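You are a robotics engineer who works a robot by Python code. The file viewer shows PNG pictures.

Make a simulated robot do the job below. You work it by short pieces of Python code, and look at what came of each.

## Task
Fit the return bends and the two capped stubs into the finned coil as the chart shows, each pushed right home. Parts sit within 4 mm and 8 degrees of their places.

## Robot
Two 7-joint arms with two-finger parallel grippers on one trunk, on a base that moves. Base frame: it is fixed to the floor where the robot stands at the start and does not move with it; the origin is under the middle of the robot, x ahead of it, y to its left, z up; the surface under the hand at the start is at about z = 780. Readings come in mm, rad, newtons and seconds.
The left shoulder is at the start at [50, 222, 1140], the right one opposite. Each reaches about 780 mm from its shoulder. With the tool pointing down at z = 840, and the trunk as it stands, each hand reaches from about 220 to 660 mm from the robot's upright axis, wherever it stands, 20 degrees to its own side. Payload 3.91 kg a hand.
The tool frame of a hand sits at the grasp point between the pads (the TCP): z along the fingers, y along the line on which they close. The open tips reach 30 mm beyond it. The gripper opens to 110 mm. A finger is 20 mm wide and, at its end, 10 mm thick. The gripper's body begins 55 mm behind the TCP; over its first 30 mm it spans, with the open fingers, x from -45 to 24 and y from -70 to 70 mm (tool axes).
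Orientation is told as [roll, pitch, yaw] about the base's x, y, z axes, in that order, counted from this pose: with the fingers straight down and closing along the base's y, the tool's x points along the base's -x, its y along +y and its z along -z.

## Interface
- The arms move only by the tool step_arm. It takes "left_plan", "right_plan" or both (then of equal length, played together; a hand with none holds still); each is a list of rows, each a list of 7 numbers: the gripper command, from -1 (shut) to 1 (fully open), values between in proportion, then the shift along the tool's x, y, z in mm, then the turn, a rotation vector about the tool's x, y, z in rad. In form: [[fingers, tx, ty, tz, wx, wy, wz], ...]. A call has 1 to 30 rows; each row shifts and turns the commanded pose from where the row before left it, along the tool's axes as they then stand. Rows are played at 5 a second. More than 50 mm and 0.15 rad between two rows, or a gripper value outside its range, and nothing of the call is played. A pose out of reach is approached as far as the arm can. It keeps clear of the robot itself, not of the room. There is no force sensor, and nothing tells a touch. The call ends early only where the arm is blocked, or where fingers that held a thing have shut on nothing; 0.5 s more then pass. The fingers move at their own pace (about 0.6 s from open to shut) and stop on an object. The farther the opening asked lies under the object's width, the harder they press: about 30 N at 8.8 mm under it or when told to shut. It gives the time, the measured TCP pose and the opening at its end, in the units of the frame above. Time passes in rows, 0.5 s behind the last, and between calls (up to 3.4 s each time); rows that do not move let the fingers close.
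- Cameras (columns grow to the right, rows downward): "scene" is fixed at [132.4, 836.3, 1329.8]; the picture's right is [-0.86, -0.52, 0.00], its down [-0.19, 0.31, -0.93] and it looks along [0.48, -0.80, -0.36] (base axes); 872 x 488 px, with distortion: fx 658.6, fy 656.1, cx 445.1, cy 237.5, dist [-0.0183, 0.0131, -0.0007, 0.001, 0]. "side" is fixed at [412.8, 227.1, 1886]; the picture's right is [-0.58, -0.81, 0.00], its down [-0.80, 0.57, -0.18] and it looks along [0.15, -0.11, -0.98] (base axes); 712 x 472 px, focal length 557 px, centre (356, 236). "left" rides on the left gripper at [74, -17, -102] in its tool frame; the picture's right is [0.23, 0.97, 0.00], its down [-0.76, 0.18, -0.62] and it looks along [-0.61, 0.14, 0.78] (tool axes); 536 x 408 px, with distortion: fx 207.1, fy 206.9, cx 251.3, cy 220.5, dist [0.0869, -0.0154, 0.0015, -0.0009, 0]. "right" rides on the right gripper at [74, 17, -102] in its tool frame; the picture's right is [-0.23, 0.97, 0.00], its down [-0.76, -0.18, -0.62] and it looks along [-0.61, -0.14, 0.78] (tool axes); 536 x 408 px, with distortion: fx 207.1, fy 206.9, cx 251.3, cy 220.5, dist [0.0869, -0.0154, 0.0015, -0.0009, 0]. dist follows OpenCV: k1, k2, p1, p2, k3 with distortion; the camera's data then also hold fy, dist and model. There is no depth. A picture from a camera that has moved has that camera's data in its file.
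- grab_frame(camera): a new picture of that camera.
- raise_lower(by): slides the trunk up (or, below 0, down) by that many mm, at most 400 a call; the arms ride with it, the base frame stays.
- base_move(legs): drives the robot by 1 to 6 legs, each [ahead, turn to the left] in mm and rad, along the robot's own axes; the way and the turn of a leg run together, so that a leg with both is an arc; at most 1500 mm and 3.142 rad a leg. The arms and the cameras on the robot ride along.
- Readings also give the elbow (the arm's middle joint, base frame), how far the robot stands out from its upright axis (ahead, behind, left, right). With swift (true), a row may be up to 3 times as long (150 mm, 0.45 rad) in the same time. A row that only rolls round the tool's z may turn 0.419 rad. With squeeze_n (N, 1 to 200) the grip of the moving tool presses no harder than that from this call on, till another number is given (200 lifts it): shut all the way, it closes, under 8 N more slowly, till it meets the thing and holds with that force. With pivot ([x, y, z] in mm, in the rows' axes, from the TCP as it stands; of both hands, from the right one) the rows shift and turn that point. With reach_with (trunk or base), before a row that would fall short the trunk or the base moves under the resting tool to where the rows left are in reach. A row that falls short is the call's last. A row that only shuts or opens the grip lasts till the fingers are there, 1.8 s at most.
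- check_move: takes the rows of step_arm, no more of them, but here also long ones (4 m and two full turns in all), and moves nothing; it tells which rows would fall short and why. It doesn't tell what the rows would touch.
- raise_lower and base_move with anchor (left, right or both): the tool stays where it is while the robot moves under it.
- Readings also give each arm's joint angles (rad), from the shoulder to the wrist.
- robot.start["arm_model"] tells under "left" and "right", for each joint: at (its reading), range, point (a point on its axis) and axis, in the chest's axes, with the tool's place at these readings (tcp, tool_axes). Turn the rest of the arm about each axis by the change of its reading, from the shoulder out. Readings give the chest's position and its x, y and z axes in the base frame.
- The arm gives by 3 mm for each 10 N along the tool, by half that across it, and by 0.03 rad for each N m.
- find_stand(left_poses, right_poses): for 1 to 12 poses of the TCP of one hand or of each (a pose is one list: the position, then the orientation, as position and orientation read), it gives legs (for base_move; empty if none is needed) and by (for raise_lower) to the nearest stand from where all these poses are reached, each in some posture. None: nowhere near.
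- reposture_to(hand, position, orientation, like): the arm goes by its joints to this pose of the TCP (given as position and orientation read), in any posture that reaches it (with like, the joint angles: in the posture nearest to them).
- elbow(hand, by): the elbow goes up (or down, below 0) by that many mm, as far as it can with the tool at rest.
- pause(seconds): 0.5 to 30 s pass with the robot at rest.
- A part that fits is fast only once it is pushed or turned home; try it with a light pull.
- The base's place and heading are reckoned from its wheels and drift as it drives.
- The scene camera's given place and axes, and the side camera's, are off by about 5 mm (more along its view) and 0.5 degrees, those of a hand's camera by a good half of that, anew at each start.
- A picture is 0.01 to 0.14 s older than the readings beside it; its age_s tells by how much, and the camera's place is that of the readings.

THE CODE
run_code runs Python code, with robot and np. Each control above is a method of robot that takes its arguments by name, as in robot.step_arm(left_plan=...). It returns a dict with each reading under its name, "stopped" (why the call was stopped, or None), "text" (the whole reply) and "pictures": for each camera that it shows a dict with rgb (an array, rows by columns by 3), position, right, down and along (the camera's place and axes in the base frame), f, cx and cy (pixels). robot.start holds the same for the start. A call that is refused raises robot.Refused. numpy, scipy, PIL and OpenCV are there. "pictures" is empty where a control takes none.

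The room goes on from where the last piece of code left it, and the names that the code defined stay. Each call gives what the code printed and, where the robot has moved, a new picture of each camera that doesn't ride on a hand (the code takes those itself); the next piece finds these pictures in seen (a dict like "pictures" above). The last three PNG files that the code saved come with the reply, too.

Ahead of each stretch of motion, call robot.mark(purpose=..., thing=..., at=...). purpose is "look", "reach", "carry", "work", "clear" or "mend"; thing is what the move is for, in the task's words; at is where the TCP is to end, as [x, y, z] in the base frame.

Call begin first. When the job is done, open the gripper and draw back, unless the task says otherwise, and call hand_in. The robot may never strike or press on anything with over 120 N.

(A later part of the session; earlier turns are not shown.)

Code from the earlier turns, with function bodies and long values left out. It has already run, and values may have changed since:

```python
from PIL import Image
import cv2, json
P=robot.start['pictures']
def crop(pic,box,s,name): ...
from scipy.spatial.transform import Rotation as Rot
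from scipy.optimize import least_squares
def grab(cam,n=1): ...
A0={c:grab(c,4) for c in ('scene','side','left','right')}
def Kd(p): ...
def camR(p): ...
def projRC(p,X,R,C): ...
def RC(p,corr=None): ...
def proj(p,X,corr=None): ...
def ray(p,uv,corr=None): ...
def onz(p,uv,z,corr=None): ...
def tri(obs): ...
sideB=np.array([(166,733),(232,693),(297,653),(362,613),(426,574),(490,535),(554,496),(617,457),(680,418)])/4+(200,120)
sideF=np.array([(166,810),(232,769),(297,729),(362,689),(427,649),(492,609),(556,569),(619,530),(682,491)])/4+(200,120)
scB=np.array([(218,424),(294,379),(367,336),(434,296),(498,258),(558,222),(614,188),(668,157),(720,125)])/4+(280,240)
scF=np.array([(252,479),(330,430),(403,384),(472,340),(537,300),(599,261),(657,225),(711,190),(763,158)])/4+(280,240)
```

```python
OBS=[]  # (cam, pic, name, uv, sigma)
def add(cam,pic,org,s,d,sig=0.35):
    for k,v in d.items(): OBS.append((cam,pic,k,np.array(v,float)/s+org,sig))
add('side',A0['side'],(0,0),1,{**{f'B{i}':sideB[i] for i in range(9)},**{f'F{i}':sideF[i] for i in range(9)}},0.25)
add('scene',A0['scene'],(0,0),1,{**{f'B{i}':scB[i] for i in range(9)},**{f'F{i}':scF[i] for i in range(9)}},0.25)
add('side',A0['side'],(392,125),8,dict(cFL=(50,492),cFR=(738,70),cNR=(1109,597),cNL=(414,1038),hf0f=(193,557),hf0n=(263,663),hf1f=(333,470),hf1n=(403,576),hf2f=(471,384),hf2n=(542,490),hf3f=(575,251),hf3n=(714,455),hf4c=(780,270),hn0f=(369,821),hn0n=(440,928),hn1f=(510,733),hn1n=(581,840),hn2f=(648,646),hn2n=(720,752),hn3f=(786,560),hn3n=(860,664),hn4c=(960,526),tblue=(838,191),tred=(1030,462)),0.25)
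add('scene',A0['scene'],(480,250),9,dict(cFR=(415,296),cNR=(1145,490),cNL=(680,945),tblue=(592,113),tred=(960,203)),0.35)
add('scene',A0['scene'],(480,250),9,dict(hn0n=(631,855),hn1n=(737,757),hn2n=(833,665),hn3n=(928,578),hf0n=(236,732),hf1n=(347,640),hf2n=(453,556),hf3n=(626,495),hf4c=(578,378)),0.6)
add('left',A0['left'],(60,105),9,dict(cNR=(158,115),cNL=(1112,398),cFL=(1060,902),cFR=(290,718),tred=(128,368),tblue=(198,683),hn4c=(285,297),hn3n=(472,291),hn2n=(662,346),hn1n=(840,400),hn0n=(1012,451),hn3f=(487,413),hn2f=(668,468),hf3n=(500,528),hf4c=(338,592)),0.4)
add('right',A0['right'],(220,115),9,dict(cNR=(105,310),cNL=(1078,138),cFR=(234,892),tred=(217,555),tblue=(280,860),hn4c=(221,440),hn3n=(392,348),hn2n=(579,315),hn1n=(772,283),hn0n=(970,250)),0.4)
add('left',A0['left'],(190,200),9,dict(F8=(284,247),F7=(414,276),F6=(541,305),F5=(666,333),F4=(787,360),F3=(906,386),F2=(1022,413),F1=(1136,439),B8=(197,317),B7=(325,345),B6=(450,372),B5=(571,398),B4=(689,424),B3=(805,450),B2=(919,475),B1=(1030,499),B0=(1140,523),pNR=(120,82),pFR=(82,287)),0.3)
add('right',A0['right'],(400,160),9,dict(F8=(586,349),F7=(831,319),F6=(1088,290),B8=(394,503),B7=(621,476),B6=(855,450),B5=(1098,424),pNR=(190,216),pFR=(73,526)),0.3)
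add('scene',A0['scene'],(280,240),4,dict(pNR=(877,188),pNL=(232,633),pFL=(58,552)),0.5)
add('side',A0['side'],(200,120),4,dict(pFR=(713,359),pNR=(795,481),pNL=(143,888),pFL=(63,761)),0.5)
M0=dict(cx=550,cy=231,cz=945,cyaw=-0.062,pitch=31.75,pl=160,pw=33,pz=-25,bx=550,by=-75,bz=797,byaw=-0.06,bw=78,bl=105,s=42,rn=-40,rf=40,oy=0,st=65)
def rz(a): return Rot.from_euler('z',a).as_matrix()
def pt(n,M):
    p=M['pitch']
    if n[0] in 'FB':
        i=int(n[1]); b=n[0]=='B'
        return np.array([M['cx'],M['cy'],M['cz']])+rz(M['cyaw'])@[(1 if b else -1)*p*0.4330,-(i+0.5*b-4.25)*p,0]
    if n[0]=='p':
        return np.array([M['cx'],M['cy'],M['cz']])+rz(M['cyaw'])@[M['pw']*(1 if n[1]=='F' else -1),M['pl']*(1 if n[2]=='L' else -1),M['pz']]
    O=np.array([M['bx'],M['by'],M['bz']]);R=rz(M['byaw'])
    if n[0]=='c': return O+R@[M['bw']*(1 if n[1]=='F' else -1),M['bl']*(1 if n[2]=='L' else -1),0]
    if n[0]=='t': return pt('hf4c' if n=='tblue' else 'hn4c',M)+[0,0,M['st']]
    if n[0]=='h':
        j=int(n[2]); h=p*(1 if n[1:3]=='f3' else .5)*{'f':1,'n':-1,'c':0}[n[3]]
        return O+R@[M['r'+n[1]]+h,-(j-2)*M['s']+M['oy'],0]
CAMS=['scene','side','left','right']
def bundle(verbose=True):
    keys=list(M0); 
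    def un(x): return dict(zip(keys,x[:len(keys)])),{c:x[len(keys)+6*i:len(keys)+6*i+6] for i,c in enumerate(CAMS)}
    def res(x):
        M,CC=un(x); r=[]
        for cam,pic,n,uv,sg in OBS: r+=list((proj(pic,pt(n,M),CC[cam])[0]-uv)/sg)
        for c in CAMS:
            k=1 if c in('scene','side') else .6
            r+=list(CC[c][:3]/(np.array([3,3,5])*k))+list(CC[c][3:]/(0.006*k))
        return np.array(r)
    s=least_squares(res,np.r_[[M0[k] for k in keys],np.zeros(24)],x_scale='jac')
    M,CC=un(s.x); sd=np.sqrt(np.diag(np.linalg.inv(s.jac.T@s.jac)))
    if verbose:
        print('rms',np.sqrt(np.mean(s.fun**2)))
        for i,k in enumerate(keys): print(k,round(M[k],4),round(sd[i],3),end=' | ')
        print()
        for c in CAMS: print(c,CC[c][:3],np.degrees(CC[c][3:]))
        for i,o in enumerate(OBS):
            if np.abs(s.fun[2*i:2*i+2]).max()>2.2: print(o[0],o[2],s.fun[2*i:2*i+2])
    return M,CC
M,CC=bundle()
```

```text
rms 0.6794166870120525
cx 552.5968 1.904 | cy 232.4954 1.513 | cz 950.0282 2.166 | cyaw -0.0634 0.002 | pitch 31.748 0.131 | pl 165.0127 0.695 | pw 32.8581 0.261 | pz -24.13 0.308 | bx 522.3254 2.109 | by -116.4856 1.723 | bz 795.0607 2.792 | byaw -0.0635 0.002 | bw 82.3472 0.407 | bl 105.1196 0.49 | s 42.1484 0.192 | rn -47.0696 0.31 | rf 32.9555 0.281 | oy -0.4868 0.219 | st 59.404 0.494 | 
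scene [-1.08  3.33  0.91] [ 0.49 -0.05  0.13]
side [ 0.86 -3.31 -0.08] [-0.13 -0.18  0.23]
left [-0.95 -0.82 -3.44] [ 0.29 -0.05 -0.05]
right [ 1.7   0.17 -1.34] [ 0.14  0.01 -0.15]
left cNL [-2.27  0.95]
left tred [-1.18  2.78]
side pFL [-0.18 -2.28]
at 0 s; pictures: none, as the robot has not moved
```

```python
def onplane(p,uv,P0,n,corr=None):
    C,D=ray(p,uv,corr); n=np.array(n,float); return C+D*(((P0-C)@n)/(D@n))[:,None]
ny=rz(M['byaw'])@[0,1,0]
sc=lambda u,v:np.array([u,v])/9+(480,250)
print('short top centre',onplane(A0['scene'],sc(556,718),pt('hn0c',M),ny,CC['scene'])-pt('hn0c',M))
print('long top centre',onplane(A0['scene'],sc(490,250),pt('hf3c',M),ny,CC['scene'])-pt('hf3c',M))
print('cap bottom',onplane(A0['scene'],[sc(956,284),sc(922,250),sc(995,250)],pt('hn4c',M),ny,CC['scene'])-pt('hn4c',M))
print('board bottom',onplane(A0['scene'],sc(677,1026),pt('cNL',M),ny,CC['scene'])-pt('cNL',M))
print('table',onz(A0['side'],[(36,235),(163,470),(190,470),(550,235),(645,135),(545,2)],780,CC['side']))
for a,b in (((85,133),(48,159)),((344,90),(313,1)),((133,364),(134,206)),((355,261),(326,94))):
    print('chart',tri([(A0['scene'],a,CC['scene']),(A0['side'],b,CC['side'])]))
for n in ['hn0c','hn1c','hn2c','hn3c','hn4c','hf0c','hf1c','hf2c','hf3c','hf4c','F0','B0','F8','B8']: print(n,pt(n,M))
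y0=M['cyaw']
poses=[list(pt('hn0c',M)+[0,0,40])+[0,0,y0],list(pt('hf0c',M)+[0,0,40])+[0,0,y0],list(pt('hn3c',M)+[0,0,40])+[0,0,y0],list(pt('hf4c',M)+[0,0,60])+[0,0,y0],list(pt('hf2c',M)+[0,0,40])+[0,0,y0],
 list(pt('B0',M)+[0,0,40])+[0,0,y0-np.pi/2],list(pt('B8',M)+[0,0,40])+[0,0,y0-np.pi/2],list(pt('F0',M)+[0,0,140])+[0,0,y0],list(pt('B4',M)+[0,0,120])+[0,0,y0+.52]]
poses=[[float(v) for v in p] for p in poses]
print(robot.find_stand(left_poses=poses)); print(robot.find_stand(right_poses=poses))
crop(A0['left'],(60,140,400,300),4,'a.png')
crop(A0['scene'],(560,90,720,200),6,'b.png')
crop(A0['side'],(360,110,712,472),3,'c.png')
```

```text
short top centre [[ 0.17 -0.01 22.64]]
long top centre [[ 0.51 -0.03 45.42]]
cap bottom [[-0.08  0.   42.99]
 [ 7.5  -0.48 48.4 ]
 [-7.48  0.48 52.25]]
board bottom [[ -0.85   0.05 -16.68]]
table [[ 960.55  635.24  780.  ]
 [ 429.51  665.36  780.  ]
 [ 399.94  624.1   780.  ]
 [ 353.99 -208.37  780.  ]
 [ 402.98 -503.12  780.  ]
 [ 761.64 -527.23  780.  ]]
chart (array([ 848.08,  426.05, 1175.68]), [np.float64(2.567423716744137), np.float64(2.5674237167444147)])
chart (array([ 830.35,    3.13, 1172.54]), [np.float64(0.977495839713675), np.float64(0.9774958397138088)])
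chart (array([854.14, 423.23, 875.57]), [np.float64(0.3794255506890222), np.float64(0.37942555068904527)])
chart (array([826.92,   3.64, 873.61]), [np.float64(1.1537548561936626), np.float64(1.1537548561936841)])
hn0c [480.67 -29.86 795.06]
hn1c [477.99 -71.92 795.06]
hn2c [ 475.32 -113.99  795.06]
hn3c [ 472.65 -156.05  795.06]
hn4c [ 469.97 -198.11  795.06]
hf0c [560.53 -34.93 795.06]
hf1c [557.86 -77.   795.06]
hf2c [ 555.18 -119.06  795.06]
hf3c [ 552.51 -161.13  795.06]
hf4c [ 549.84 -203.19  795.06]
F0 [547.43 368.02 950.03]
B0 [573.86 350.44 950.03]
F8 [531.33 114.55 950.03]
B8 [557.77  96.97 950.03]
{'stopped': None, 'text': 'legs: [[0.0, -0.785], [212.1, 0.0], [0.0, 0.785]]\nby: 0.0', 'legs': [[0.0, -0.785], [212.1, 0.0], [0.0, 0.785]], 'by': 0.0, 'pictures': {}}
{'stopped': None, 'text': 'legs: [[0.0, 1.107], [335.4, 0.0], [0.0, -1.107]]\nby: 0.0', 'legs': [[0.0, 1.107], [335.4, 0.0], [0.0, -1.107]], 'by': 0.0, 'pictures': {}}
at 0 s; pictures: scene, side, a.png, b.png, c.png
```

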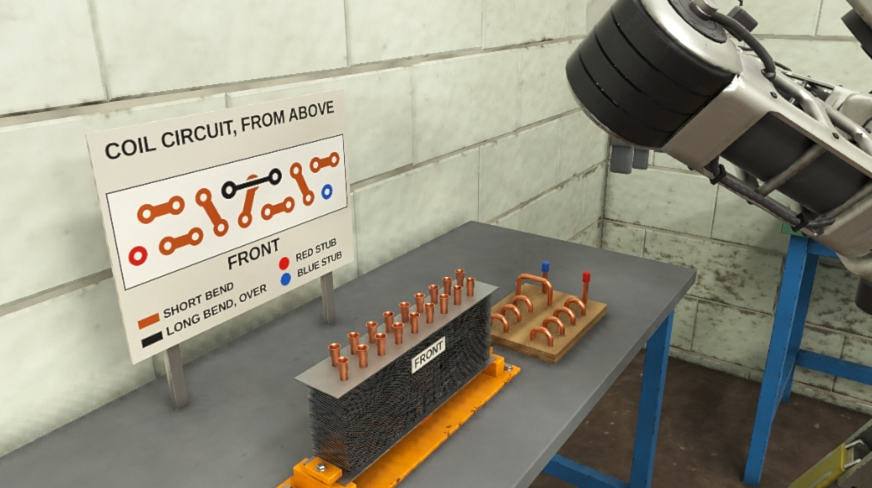

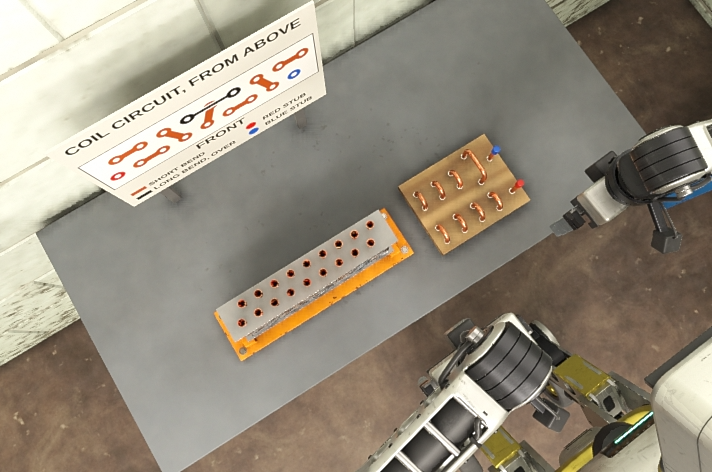

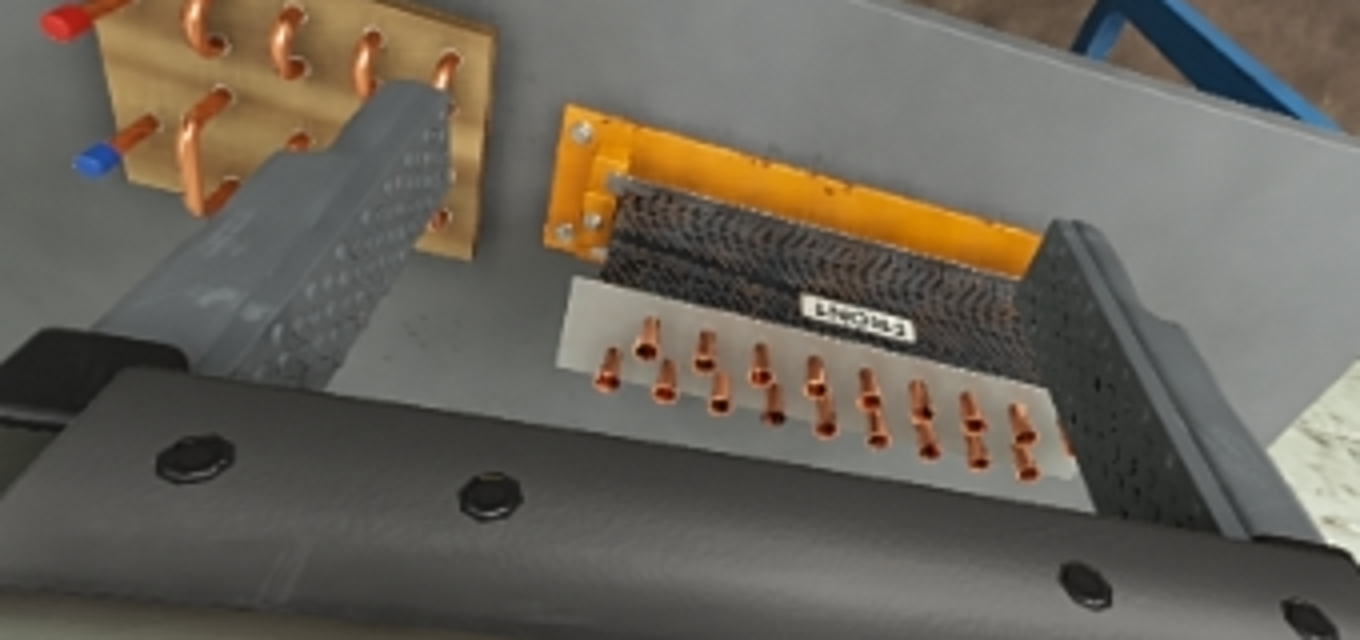

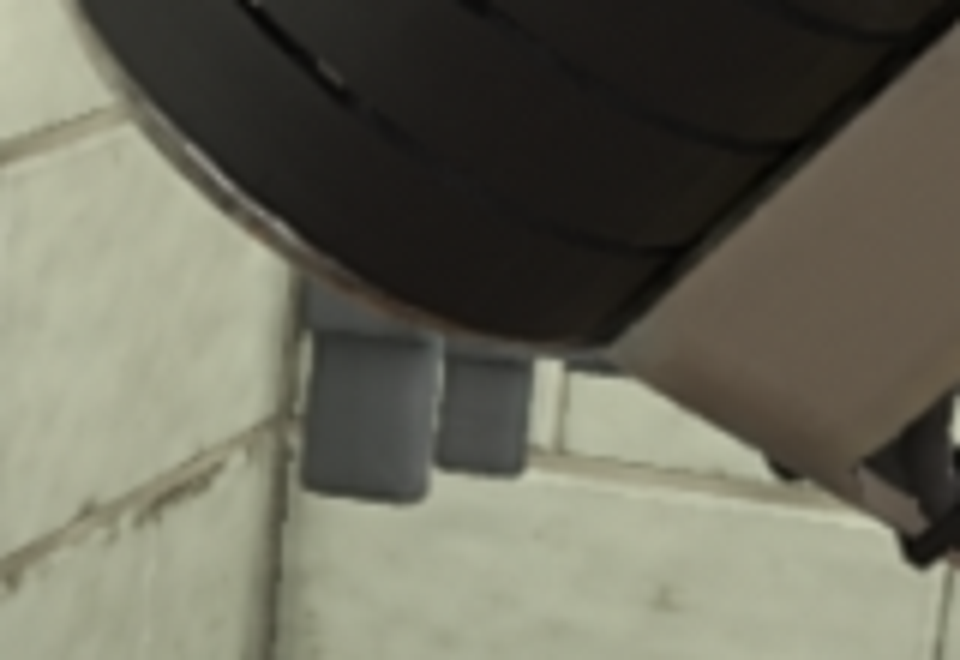

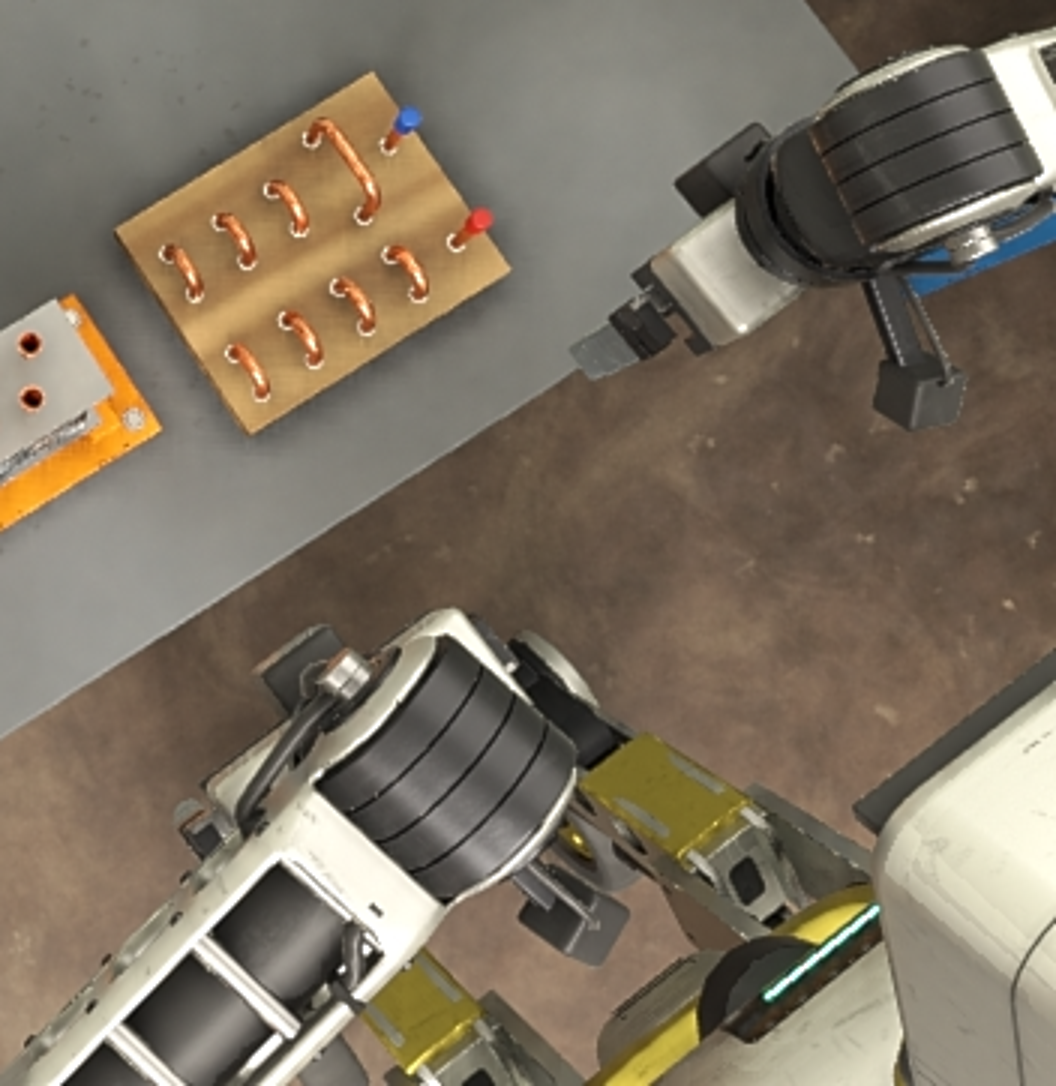

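```python
R0=np.diag([-1.,1,-1])
def Rof(o): return Rot.from_euler('xyz',o).as_matrix()@R0
st=robot.start
Rt=Rof(st['left_orientation']);Pt=np.array(st['left_position'])
f=lambda L:np.array(L)/4+(60,140)
print('finger y=-55',(onplane(A0['left'],f([(446,92),(447,198),(255,380),(325,385)]),Pt+Rt@[0,-55,0],Rt[:,1],CC['left'])-Pt)@Rt)
print('finger y=+55',(onplane(A0['left'],f([(1056,220),(1012,300),(1226,535),(1093,510)]),Pt+Rt@[0,55,0],Rt[:,1],CC['left'])-Pt)@Rt)
print('finger x=10',(onplane(A0['left'],f([(446,92),(390,83),(328,150),(280,152),(92,328),(1056,220),(1090,225),(1142,312),(1183,326),(1275,540)]),Pt+Rt@[10,0,0],Rt[:,0],CC['left'])-Pt)@Rt)
AM=st['arm_model']
def fk(q,h='left'):
    m=AM[h]; T=np.eye(4); pts=[]
    for i in range(7):
        p=np.array(m['point'][i]);a=np.array(m['axis'][i]);a/=np.linalg.norm(a)
        pts.append(T[:3,:3]@p+T[:3,3])
        R=Rot.from_rotvec(a*(q[i]-m['at'][i])).as_matrix(); S=np.eye(4);S[:3,:3]=R;S[:3,3]=p-R@p; T=T@S
    return T[:3,:3]@m['tcp']+T[:3,3],T[:3,:3]@np.array(m['tool_axes']).T,pts
def ik(P,R,q0,h='left',w=3):
    rg=np.array(AM[h]['range'])
    def r(q):
        p,Rr,_=fk(q,h); return np.r_[p-P,200*Rot.from_matrix(R.T@Rr).as_rotvec(),w*(q-q0)]
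    s=least_squares(r,np.clip(q0,rg[:,0]+1e-3,rg[:,1]-1e-3),bounds=(rg[:,0],rg[:,1])); return s.x,np.linalg.norm(s.fun[:6])
for L,th in ((120,-0.4),(150,-0.5),(170,-0.6)):
    r_=L/th; bp=np.array([r_*np.sin(th),r_*(1-np.cos(th)),1140]); print('leg',L,th,bp,'Lsh',bp+rz(th)@[50,222,0],'right tcp',bp+rz(th)@[371,-162,-28])
    for p in poses:
        q,e=ik(rz(-th)@(np.array(p[:3])-bp),rz(-th)@Rof(p[3:]),np.array(AM['left']['at']))
        print(np.array(p),q,round(e,1),(bp+rz(th)@fk(q)[2][3]).round())
```

```text
finger y=-55 [[ 14.42 -55.    20.27]
 [ -4.73 -55.    20.07]
 [ 10.41 -55.   -42.01]
 [ -3.02 -55.   -28.53]]
finger y=+55 [[  8.02  55.    33.83]
 [-12.15  55.    34.39]
 [  8.02  55.   -39.72]
 [-12.77  55.   -19.76]]
finger x=10 [[ 10.   -57.56  29.07]
 [ 10.   -65.87  27.85]
 [ 10.   -66.04   3.76]
 [ 10.   -70.89   0.77]
 [ 10.   -71.36 -37.83]
 [ 10.    52.9   29.87]
 [ 10.    59.93  30.63]
 [ 10.    60.08   3.73]
 [ 10.    66.43   1.9 ]
 [ 10.    59.38 -41.02]]
leg 120 -0.4 [ 116.83  -23.68 1140.  ] Lsh [ 249.33  161.32 1140.  ] right tcp [ 395.45 -317.37 1112.  ]
[480.67 -29.86 835.06   0.     0.    -0.06] [ 1.48  0.73 -1.9   2.12  1.3  -1.28  1.78] 0.1 [ 536.  240. 1113.]
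[560.53 -34.93 835.06   0.     0.    -0.06] [ 1.53  0.71 -1.91  1.85  1.44 -1.23  1.5 ] 0.1 [ 538.  236. 1124.]
[ 472.65 -156.05  835.06    0.      0.     -0.06] [ 1.51  0.29 -1.88  1.76  1.45 -1.26  1.84] 0.1 [ 542.  109. 1116.]
[ 549.84 -203.19  855.06    0.      0.     -0.06] [ 1.56  0.16 -1.88  1.35  1.63 -1.27  1.52] 0.1 [ 534.   72. 1130.]
[ 555.18 -119.06  835.06    0.      0.     -0.06] [ 1.53  0.43 -1.89  1.63  1.51 -1.23  1.55] 0.1 [ 547.  153. 1121.]
[573.86 350.44 990.03   0.     0.    -1.63] [ 1.87  1.84 -1.67  1.88  1.55 -1.78 -1.19] 0.2 [ 311.  453. 1120.]
[557.77  96.97 990.03   0.     0.    -1.63] [ 1.84  1.23 -1.73  2.13  1.7  -1.6  -0.33] 0.1 [ 462.  369. 1168.]
[ 547.43  368.02 1090.03    0.      0.     -0.06] [ 1.49  1.86 -1.04  1.83  1.72 -2.01  0.35] 0.2 [ 302.  455. 1155.]
[ 565.81  223.7  1070.03    0.      0.      0.46] [ 2.03  1.54 -1.61  2.03  1.78 -1.94  1.38] 0.0 [ 389.  425. 1152.]
leg 150 -0.5 [ 143.83  -36.73 1140.  ] Lsh [ 294.14  134.13 1140.  ] right tcp [ 391.74 -356.76 1112.  ]
[480.67 -29.86 835.06   0.     0.    -0.06] [ 1.44  0.89 -1.92  2.31  1.2  -1.3   1.92] 0.1 [ 575.  230. 1108.]
[560.53 -34.93 835.06   0.     0.    -0.06] [ 1.52  0.91 -1.92  2.06  1.35 -1.24  1.63] 0.1 [ 574.  236. 1123.]
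[ 472.65 -156.05  835.06    0.      0.     -0.06] [ 1.48  0.43 -1.87  1.96  1.36 -1.29  2.01] 0.1 [ 588.   95. 1108.]
[ 549.84 -203.19  855.06    0.      0.     -0.06] [ 1.56  0.35 -1.87  1.61  1.55 -1.27  1.71] 0.1 [ 585.   70. 1132.]
[ 555.18 -119.06  835.06    0.      0.     -0.06] [ 1.52  0.62 -1.89  1.86  1.42 -1.25  1.71] 0.1 [ 591.  151. 1120.]
[573.86 350.44 990.03   0.     0.    -1.63] [ 1.84  2.11 -1.57  1.98  1.53 -1.84 -1.27] 0.2 [ 307.  430. 1103.]
[557.77  96.97 990.03   0.     0.    -1.63] [ 1.89  1.48 -1.73  2.33  1.7  -1.66 -0.29] 0.1 [ 474.  372. 1151.]
[ 547.43  368.02 1090.03    0.      0.     -0.06] [ 1.53  2.13 -1.07  1.91  1.76 -2.01  0.26] 0.1 [ 295.  432. 1155.]
[ 565.81  223.7  1070.03    0.      0.      0.46] [ 1.8   1.8  -1.3   2.17  1.82 -2.01  1.37] 0.1 [ 392.  416. 1134.]
leg 170 -0.6 [ 159.98  -49.49 1140.  ] Lsh [ 326.6  105.5 1140. ] right tcp [ 374.71 -392.67 1112.  ]
[480.67 -29.86 835.06   0.     0.    -0.06] [ 1.41  1.05 -1.95  2.45  1.11 -1.32  2.02] 0.2 [ 600.  220. 1107.]
[560.53 -34.93 835.06   0.     0.    -0.06] [ 1.51  1.11 -1.96  2.22  1.27 -1.24  1.71] 0.1 [ 595.  234. 1123.]
[ 472.65 -156.05  835.06    0.      0.     -0.06] [ 1.44  0.57 -1.87  2.12  1.28 -1.32  2.14] 0.1 [ 621.   79. 1101.]
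[ 549.84 -203.19  855.06    0.      0.     -0.06] [ 1.56  0.52 -1.87  1.81  1.48 -1.28  1.84] 0.1 [ 622.   63. 1130.]
[ 555.18 -119.06  835.06    0.      0.     -0.06] [ 1.5   0.8  -1.9   2.04  1.35 -1.26  1.82] 0.1 [ 621.  146. 1118.]
[573.86 350.44 990.03   0.     0.    -1.63] [ 1.82  2.33 -1.49  2.    1.52 -1.88 -1.38] 0.2 [ 303.  399. 1094.]
[557.77  96.97 990.03   0.     0.    -1.63] [ 1.94  1.74 -1.72  2.46  1.7  -1.75 -0.31] 0.2 [ 471.  367. 1126.]
[ 547.43  368.02 1090.03    0.      0.     -0.06] [ 1.54  2.36 -1.08  1.91  1.76 -2.01  0.14] 0.1 [ 289.  401. 1155.]
[ 565.81  223.7  1070.03    0.      0.      0.46] [ 1.69  2.07 -1.16  2.24  1.86 -2.01  1.28] 0.1 [ 376.  400. 1133.]
at 0 s; pictures: none, as the robot has not moved
```

```python
print('wheel',onz(A0['side'],[(548,335)],120,CC['side']),onz(A0['left'],[(655/2.5,50/2.5)],80,CC['left']))
print('legs',onz(A0['left'],[(828/2.5,318/2.5),(312/2.5,128/2.5)],0,CC['left']),onz(A0['right'],[(480/2.5,232/2.5),(200/2.5,140/2.5),(1095/2.5,95/2.5)],0,CC['right']))
print(robot.check_move(left_plan=[[1,-50,0,100,0,0,0]]))
```

```text
wheel [[  75.24 -260.55  120.  ]] [[142.22 132.25  80.  ]]
legs [[ 459.29  630.98    0.  ]
 [ 387.27 -456.77    0.  ]] [[ 388.9  -466.49    0.  ]
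 [ 168.69 -887.26    0.  ]
 [ 458.37  619.97    0.  ]]
{'stopped': None, 'text': 'every row is in reach', 'every row is in reach': '', 'pictures': {}}
at 0 s; pictures: scene, side
```

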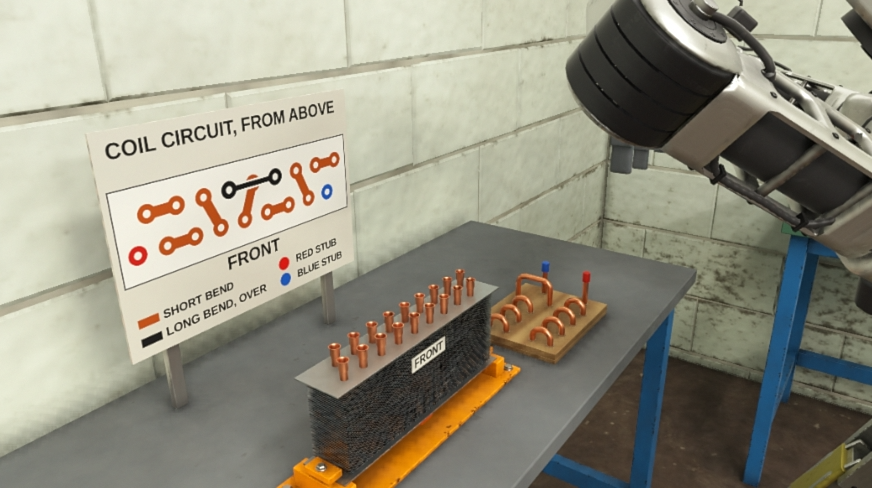

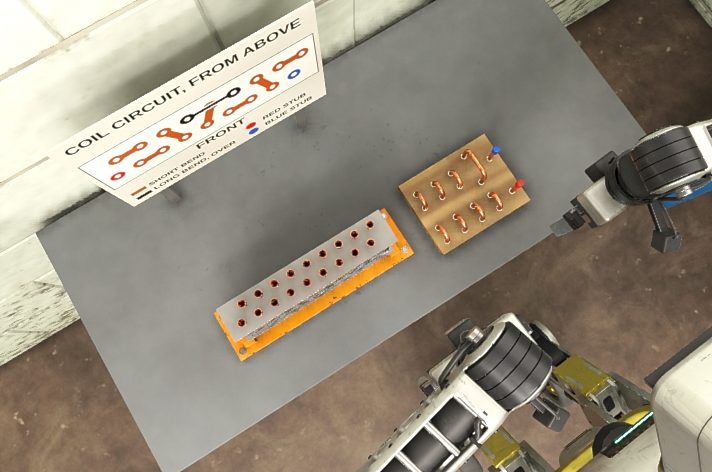

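```python
robot.mark(purpose='reach',thing='return bends on the parts board',at=[442,-83,1183])
r=robot.base_move(legs=[[110,-0.53]]); print(r['text'])
L1=grab('left',4); Rr1=grab('right',4); r1=r
crop(L1,(0,0,536,408),2.5,'a.png')
```

```text
clock: 2.0
left_position: [442.0, -72.4, 1182.0]
left_orientation: [-0.001, 0.0, -0.521]
left_finger_gap: 109.8
left_joint angles: [2.187, 0.686, -1.449, 1.937, 2.222, -1.847, 1.374]
left_elbow: [514.0, 194.6, 1283.3]
right_position: [343.2, -352.5, 1112.0]
right_orientation: [-0.001, -0.001, -0.524]
right_finger_gap: 109.9
right_joint angles: [1.682, 0.724, -1.133, 1.943, -1.285, 2.011, -1.84]
right_elbow: [147.1, -519.3, 1175.4]
trunk travel left (down, up): [-382.0, 101.0]
robot x, y, heading: [101.6, -25.6, -0.524]
stands out: [415.0, 293.0, 457.0, 474.0]
chest position: [103.9, -27.2, 1139.2]
chest axes: [[0.8669, -0.4985, 0.0002], [0.4985, 0.8669, 0.0], [-0.0002, 0.0001, 1.0]]
at 2 s; pictures: scene, side, a.png
```

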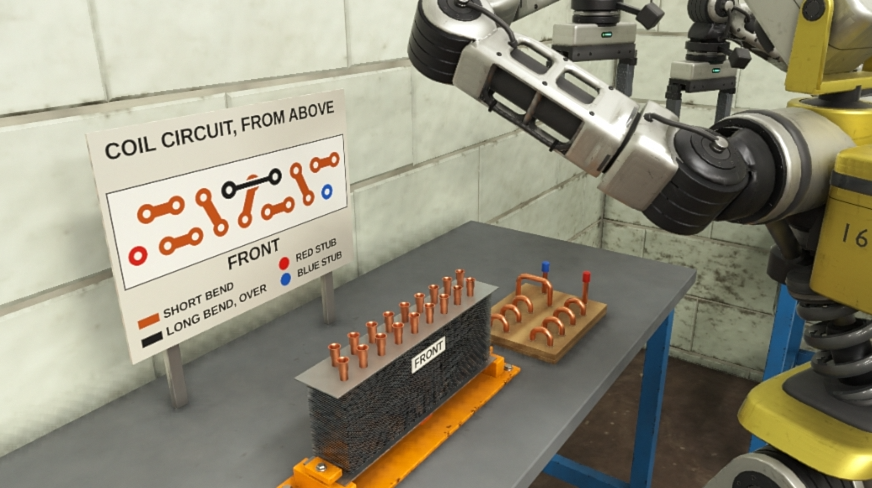

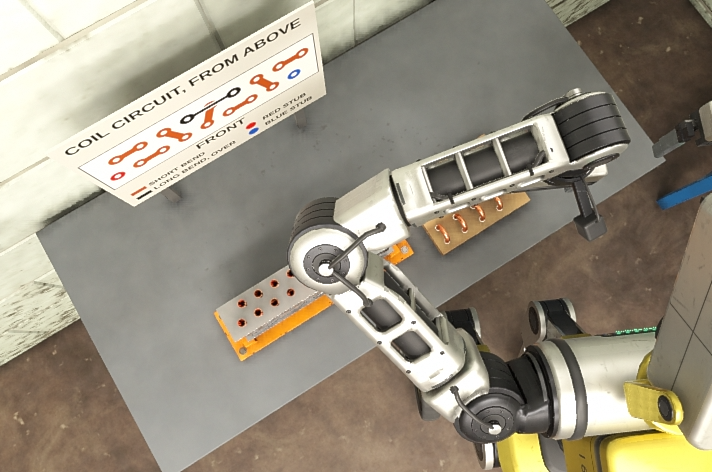

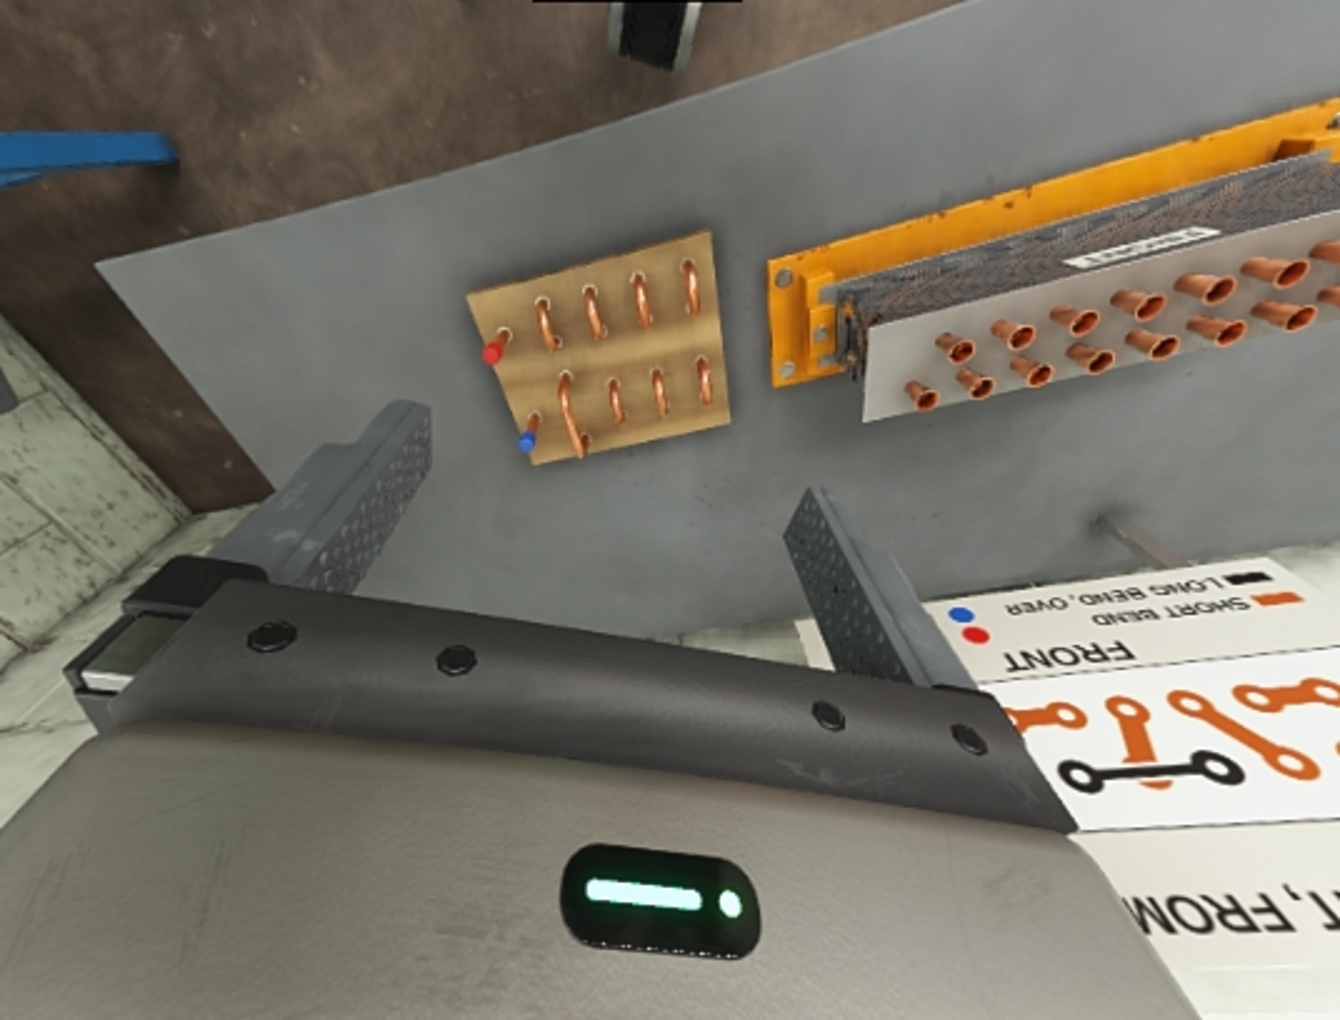

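```python
crop(L1,(178,85,300,192),10,'a.png')
crop(L1,(335,85,536,180),7,'b.png')
im=L1['rgb']
a=Image.fromarray(im[150:205,125:185]).resize((720,660),Image.BICUBIC);b=Image.fromarray(im[185:240,305:365]).resize((720,660),Image.BICUBIC)
Image.fromarray(np.hstack([a,b])).save('c.png')
for p,rr in ((A0['left'],st),(L1,r1)):
    Rt=Rof(rr['left_orientation']);print((p['position']-np.array(rr['left_position']))@Rt, np.round(Rt.T@camR(p),4).tolist())
```

```text
[  74.9   -17.   -102.86] [[0.227, -0.7621, -0.6064], [0.9739, 0.1775, 0.1415], [-0.0002, -0.6227, 0.7824]]
[  73.75  -18.45 -102.68] [[0.2272, -0.7609, -0.6078], [0.9739, 0.1762, 0.1434], [-0.0021, -0.6244, 0.7811]]
at 2 s; pictures: a.png, b.png, c.png
```

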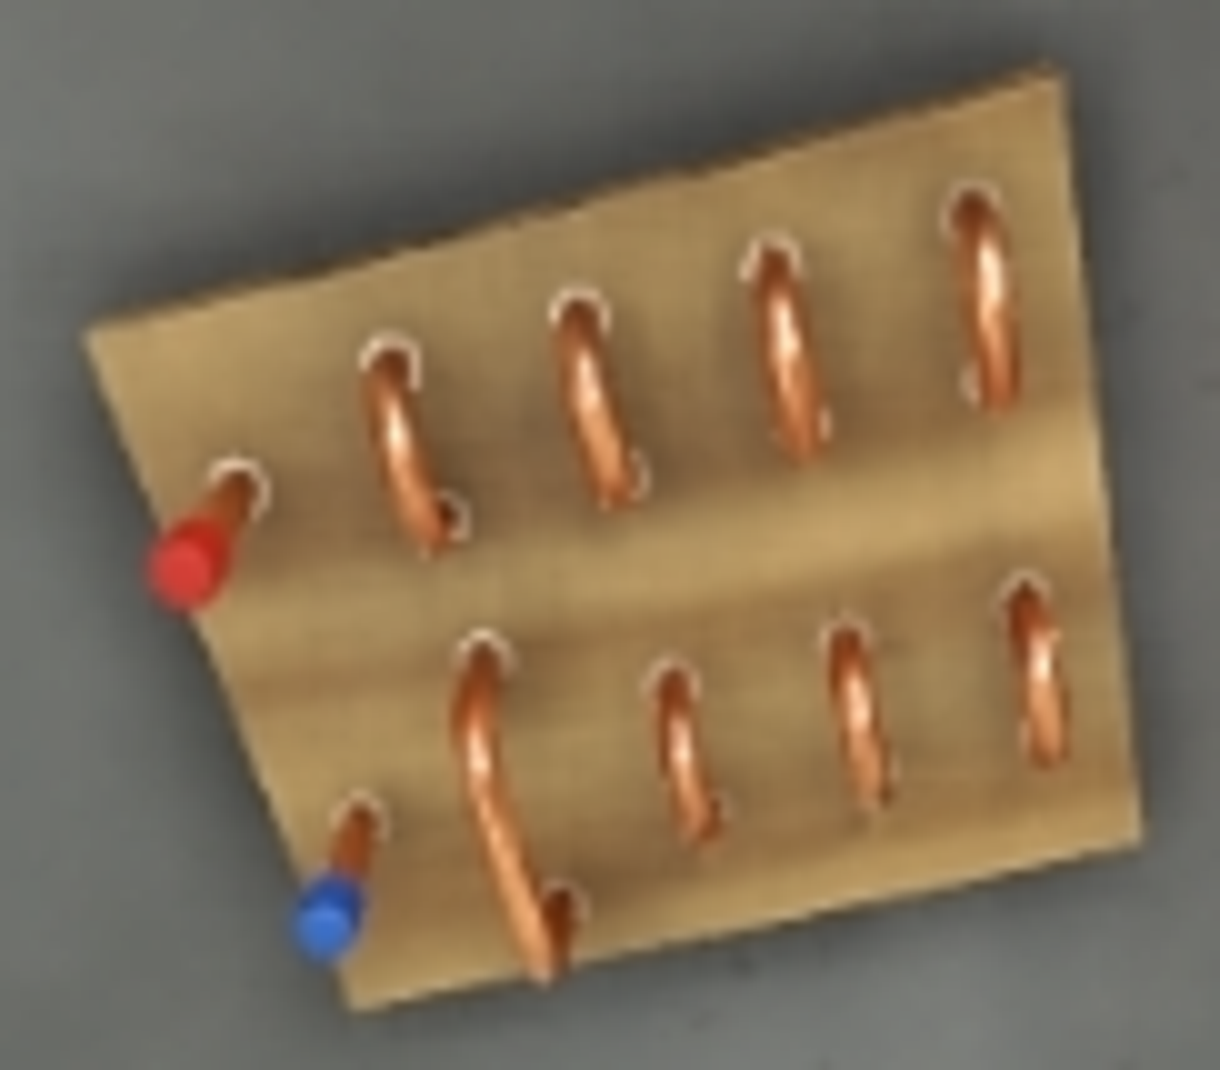

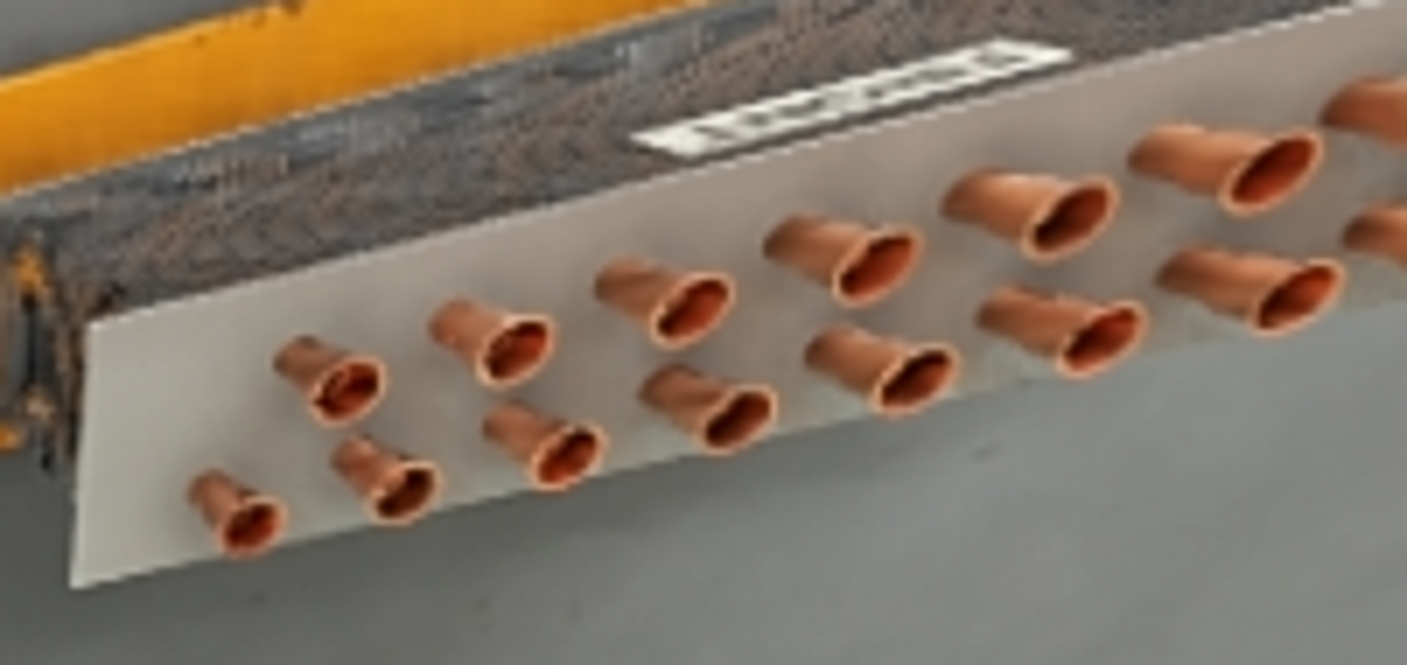

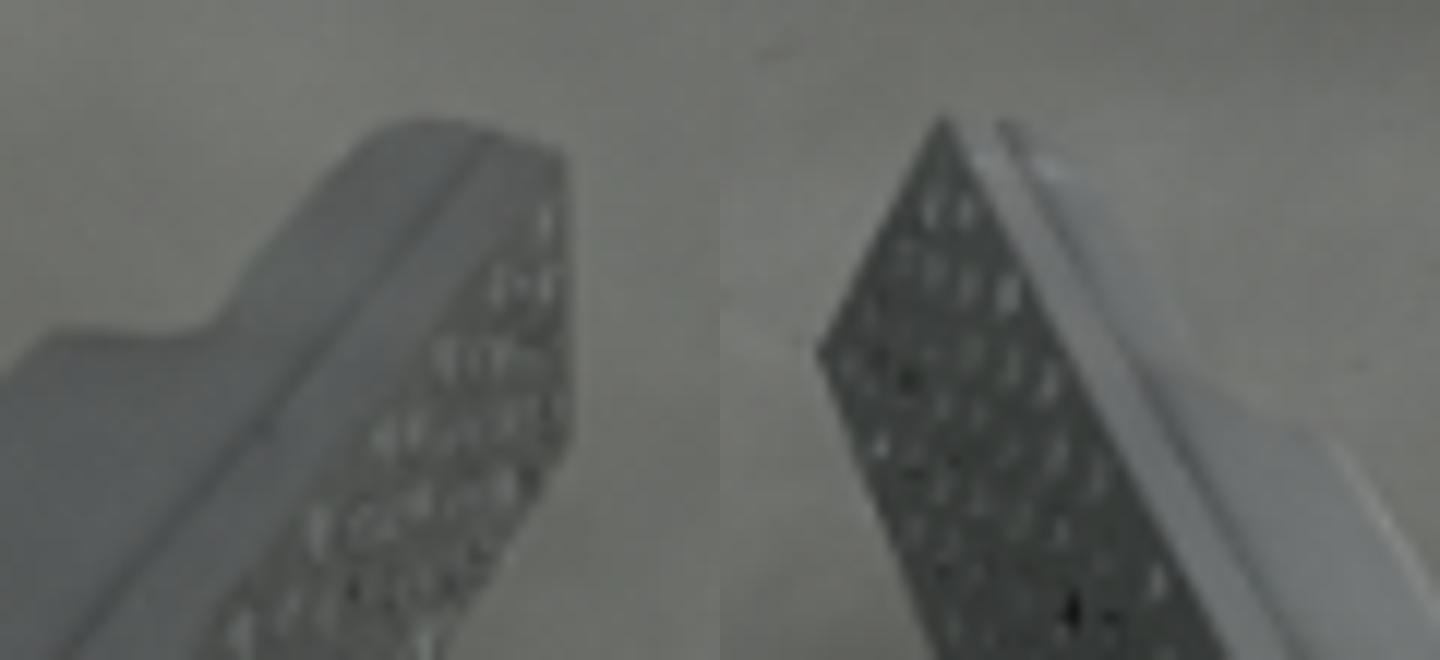

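```python
for i in range(3):
    p=grab('left'); print(p['position'],p['along'].tolist())
print(L1['position'])
TM=np.array([74.4,-17.35,-102.4]); al=np.array([-0.607,0.1415,0.782]);al/=np.linalg.norm(al); rt=np.array([0.1415,0.607,0]);rt/=np.linalg.norm(rt)
RM=np.array([rt,np.cross(al,rt),al]).T
TP=dict(L1); TP.update(position=TM,right=RM[:,0],down=RM[:,1],along=RM[:,2]); TP['id']='tool'
for c in A0: A0[c]['id']='pre'+c
L1['id']='L1'
add('left',L1,(178,85),10,dict(cNR=(82,338),cNL=(1060,78),cFL=(1143,842),cFR=(353,1012),tred=(182,574),tblue=(323,930),hn4c=(236,488),hn3n=(390,366),hn2n=(578,316),hn1n=(771,264),hn0n=(970,211),hf3n=(483,658),hf2n=(672,683),hf1n=(846,640),hf0n=(1025,597),hf4c=(360,816),hf3f=(560,905),hn3f=(440,518)),0.3)
add('left',L1,(335,85),7,dict(F8=(348,390),F7=(516,350),F6=(692,309),F5=(877,265),F4=(1070,218),F3=(1272,171),B8=(251,526),B7=(404,491),B6=(567,455),B5=(737,418),B4=(916,379),B3=(1102,338),B2=(1298,295),pNR=(88,324),pFR=(71,588)),0.25)
FOBS=[((10,-54.9,30),np.array([568,155])/12+(125,150)),((-10,-54.9,30),np.array([574,450])/12+(125,150)),((10,54.9,30),np.array([225,112])/12+(305,185)),((-10,54.9,30),np.array([95,354])/12+(305,185))]
for X,uv in FOBS: print(proj(TP,X)[0]-uv,proj(TP,X,CC['left'])[0]-uv)
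def toolpose(p):
    R=camR(p)@RM.T; return np.array(p['position'])-R@TM,R
def bundle(verbose=True):
    keys=list(M0); ids=sorted({o[1]['id'] for o in OBS if o[0] in('left','right')}); nk=len(keys)
    groups={}
    for o in OBS: groups.setdefault(o[1]['id'],[]).append(o)
    def un(x): return dict(zip(keys,x[:nk])),{c:x[nk+6*i:nk+6*i+6] for i,c in enumerate(CAMS)},x[nk+24:nk+27],{c:x[nk+27+6*i:nk+33+6*i] for i,c in enumerate(ids)}
    def res(x):
        M,CC,B,V=un(x); r=[]; cache={}
        for g,L in groups.items():
            for o in L:
                if o[2] not in cache: cache[o[2]]=pt(o[2],M)
            X=np.array([cache[o[2]] for o in L]); cam,pic=L[0][:2]
            if g.startswith('pre'): X=X@rz(B[2]).T+[B[0],B[1],0]
            R,C=RC(pic,CC[cam])
            if g in V: C=C+V[g][:3];R=Rot.from_rotvec(V[g][3:]).as_matrix()@R
            r+=list(((projRC(pic,X,R,C)-np.array([o[3] for o in L]))/np.array([o[4] for o in L])[:,None]).ravel())
        for X,uv in FOBS: r+=list((proj(TP,X,CC['left'])[0]-uv)/np.array([0.3,0.6]))
        for c in CAMS:
            k=1 if c in('scene','side') else .6
            r+=list(CC[c][:3]/(np.array([3,3,5])*k))+list(CC[c][3:]/(0.006*k))
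        r+=list(B/[4,4,0.01])
        for g in V: r+=list(V[g]/([.4]*3+[.001]*3))
        return np.array(r)
    s=least_squares(res,np.r_[[M0[k] for k in keys],np.zeros(27+6*len(ids))],x_scale='jac')
    M,CC,B,V=un(s.x); sd=np.sqrt(np.diag(np.linalg.inv(s.jac.T@s.jac)))
    if verbose:
        print('rms',np.sqrt(np.mean(s.fun**2)))
        for i,k in enumerate(keys): print(k,round(M[k],4),round(sd[i],3),end=' | ')
        print('\nbase',B[:2],B[2])
        for c in CAMS: print(c,CC[c][:3],np.degrees(CC[c][3:]))
        for c in V: print(c,V[c][:3],np.degrees(V[c][3:]))
        print('fingers',[proj(TP,X,CC['left'])[0]-uv for X,uv in FOBS])
        for i,o in enumerate(sum(groups.values(),[])):
            if np.abs(s.fun[2*i:2*i+2]).max()>2.5: print(o[1]['id'],o[2],s.fun[2*i:2*i+2])
    return M,CC,B
M,CC,BS=bundle()
```

```text
[ 368.9  -51.6 1284.7] [0.5981, -0.1788, -0.7812]
[ 368.9  -51.6 1284.7] [0.5981, -0.1788, -0.7812]
[ 368.9  -51.6 1284.7] [0.5981, -0.1788, -0.7812]
[ 368.9  -51.6 1284.7]
[ 0.29 -3.95] [ 4.13 -0.01]
[ 0.11 -1.92] [3.56 1.07]
[ 3.93 -2.06] [3.68 0.8 ]
[ 3.13 -0.82] [3.17 1.45]
rms 0.6593662472178392
cx 551.4725 1.15 | cy 232.844 1.291 | cz 951.4134 1.44 | cyaw -0.0619 0.002 | pitch 31.7529 0.127 | pl 165.1105 0.673 | pw 32.9384 0.225 | pz -24.1718 0.29 | bx 521.8407 1.149 | by -116.0763 0.785 | bz 796.655 2.128 | byaw -0.0624 0.002 | bw 82.3443 0.386 | bl 104.9879 0.466 | s 42.142 0.184 | rn -47.2993 0.285 | rf 32.6968 0.252 | oy -0.3676 0.191 | st 59.349 0.467 | 
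base [0.61 2.17] -0.0016826835373880548
scene [-1.87  2.96 -0.95] [ 0.52 -0.04  0.15]
side [ 0.37 -2.79 -1.71] [-0.14 -0.22  0.26]
left [ 2.18 -0.56 -3.59] [ 0.18 -0.22 -0.04]
right [ 2.73  0.32 -2.23] [ 0.12  0.07 -0.1 ]
L1 [ 0.01  0.02 -0.11] [-0.05  0.02 -0.  ]
preleft [-0.07 -0.16  0.1 ] [0.01 0.02 0.  ]
preright [0.02 0.13 0.04] [0.   0.01 0.01]
fingers [array([ 0.13, -0.79]), array([-0.03,  0.32]), array([0.09, 0.02]), array([-0.11,  0.7 ])]
preleft cNL [-2.56  0.93]
preleft tred [-1.19  2.85]
at 2 s; pictures: none, as the robot has not moved
```

```python
Pc,Rc=toolpose(L1); Pc=(Pc+np.array(r1['left_position']))/2; Rc=Rof([0,0,-0.5225]); Gc=1.0
CMD=dict(P=Pc,R=Rc,g=1.0); LOG=[]
G=lambda gap:2*gap/110-1
def mkrows(poses):
    P,R=CMD['P'].copy(),CMD['R'].copy(); rows=[]
    for p,Rn,g in poses:
        rows.append([float(g)]+[float(v) for v in R.T@(p-P)]+[float(v) for v in Rot.from_matrix(R.T@Rn).as_rotvec()]); P,R=np.array(p,float),Rn
    return rows
def yawof(R): return Rot.from_matrix(R@R0.T).as_euler('xyz')
def play(poses,**kw):
    global last
    rows=mkrows(poses); r=robot.step_arm(left_plan=rows,**kw); last=r
    CMD.update(P=np.array(poses[-1][0],float),R=poses[-1][1],g=poses[-1][2])
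    LOG.append((dict(CMD),{k:v for k,v in r.items() if k!='pictures'}))
    print('t',r['clock'],'stopped',r['stopped'],'cmd',CMD['P'],'meas-cmd',np.array(r['left_position'])-CMD['P'],'rot mrad',(1000*(np.array(r['left_orientation'])-yawof(CMD['R']))).round(1),'gap',r['left_finger_gap'],'elbow',r['left_elbow'],'chest',r['chest position'])
    return r
def curve(ctrl,n=400):
    from scipy.interpolate import BSpline
    c=np.array(ctrl,float); k=min(2,len(c)-1); t=np.r_[[0]*k,np.linspace(0,1,len(c)-k+1),[1]*k]
    return BSpline(t,c,k)(np.linspace(0,1,n))
def path(ctrl,Rend,n,g=None,turn=(0,1),gspan=(0,1),ease=1.0):
    pts=curve([CMD['P']]+list(ctrl)); s=np.r_[0,np.cumsum(np.linalg.norm(np.diff(pts,axis=0),axis=1))]
    if np.isscalar(Rend): Rend=Rof([0,0,Rend])
    w=Rot.from_matrix(CMD['R'].T@Rend).as_rotvec(); out=[]; g=CMD['g'] if g is None else g
    for i in range(1,n+1):
        t=i/n; u=(1-ease)*t+ease*(3*t*t-2*t**3)
        p=np.array([np.interp(u*s[-1],s,pts[:,k]) for k in range(3)])
        a=np.clip((t-turn[0])/(turn[1]-turn[0]),0,1); a=.5*a+.5*(3*a*a-2*a**3); b=np.clip((t-gspan[0])/(gspan[1]-gspan[0]),0,1)
        out.append((p,CMD['R']@Rot.from_rotvec(w*a).as_matrix(),CMD['g']+(g-CMD['g'])*b))
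    return out
def lim(poses):
    r=np.array(mkrows(poses)); return np.linalg.norm(r[:,1:4],axis=1).max(),np.linalg.norm(r[:,4:],axis=1).max()
Z=np.array([0,0,1.])
h=pt('hn0c',M)+Z*72
ps=path([h+Z*90,h],M['byaw'],12,g=G(26),turn=(0,.85),gspan=(0,.7)); print(lim(ps),robot.check_move(left_plan=mkrows(ps))['text'])
robot.mark(purpose='reach',thing='short return bend',at=[float(v) for v in pt('hn0c',M)+Z*43])
r=play(ps); print(r['left_joint angles'],r['pictures'].keys())
L2=grab('left',4); L2['id']='L2'; print(toolpose(L2)[0]-CMD['P'],1000*(yawof(toolpose(L2)[1])-yawof(CMD['R'])))
crop(L2,(0,0,536,408),2.5,'a.png')
```

```text
(np.float64(39.558608932469284), np.float64(0.056065923194985254)) every row is in reach
t 4.7 stopped None cmd [479.87 -29.37 868.65] meas-cmd [1.63 0.57 0.65] rot mrad [-1.   5.  -3.6] gap 26.2 elbow [538.7, 245.1, 1139.0] chest [104.7, -27.8, 1139.9]
[1.607, 0.935, -1.932, 2.239, 1.382, -1.299, 1.782] dict_keys([])
[-0.23  0.54  1.31] [ 1.15  3.44 -3.33]
at 5 s; pictures: scene, side, a.png
```

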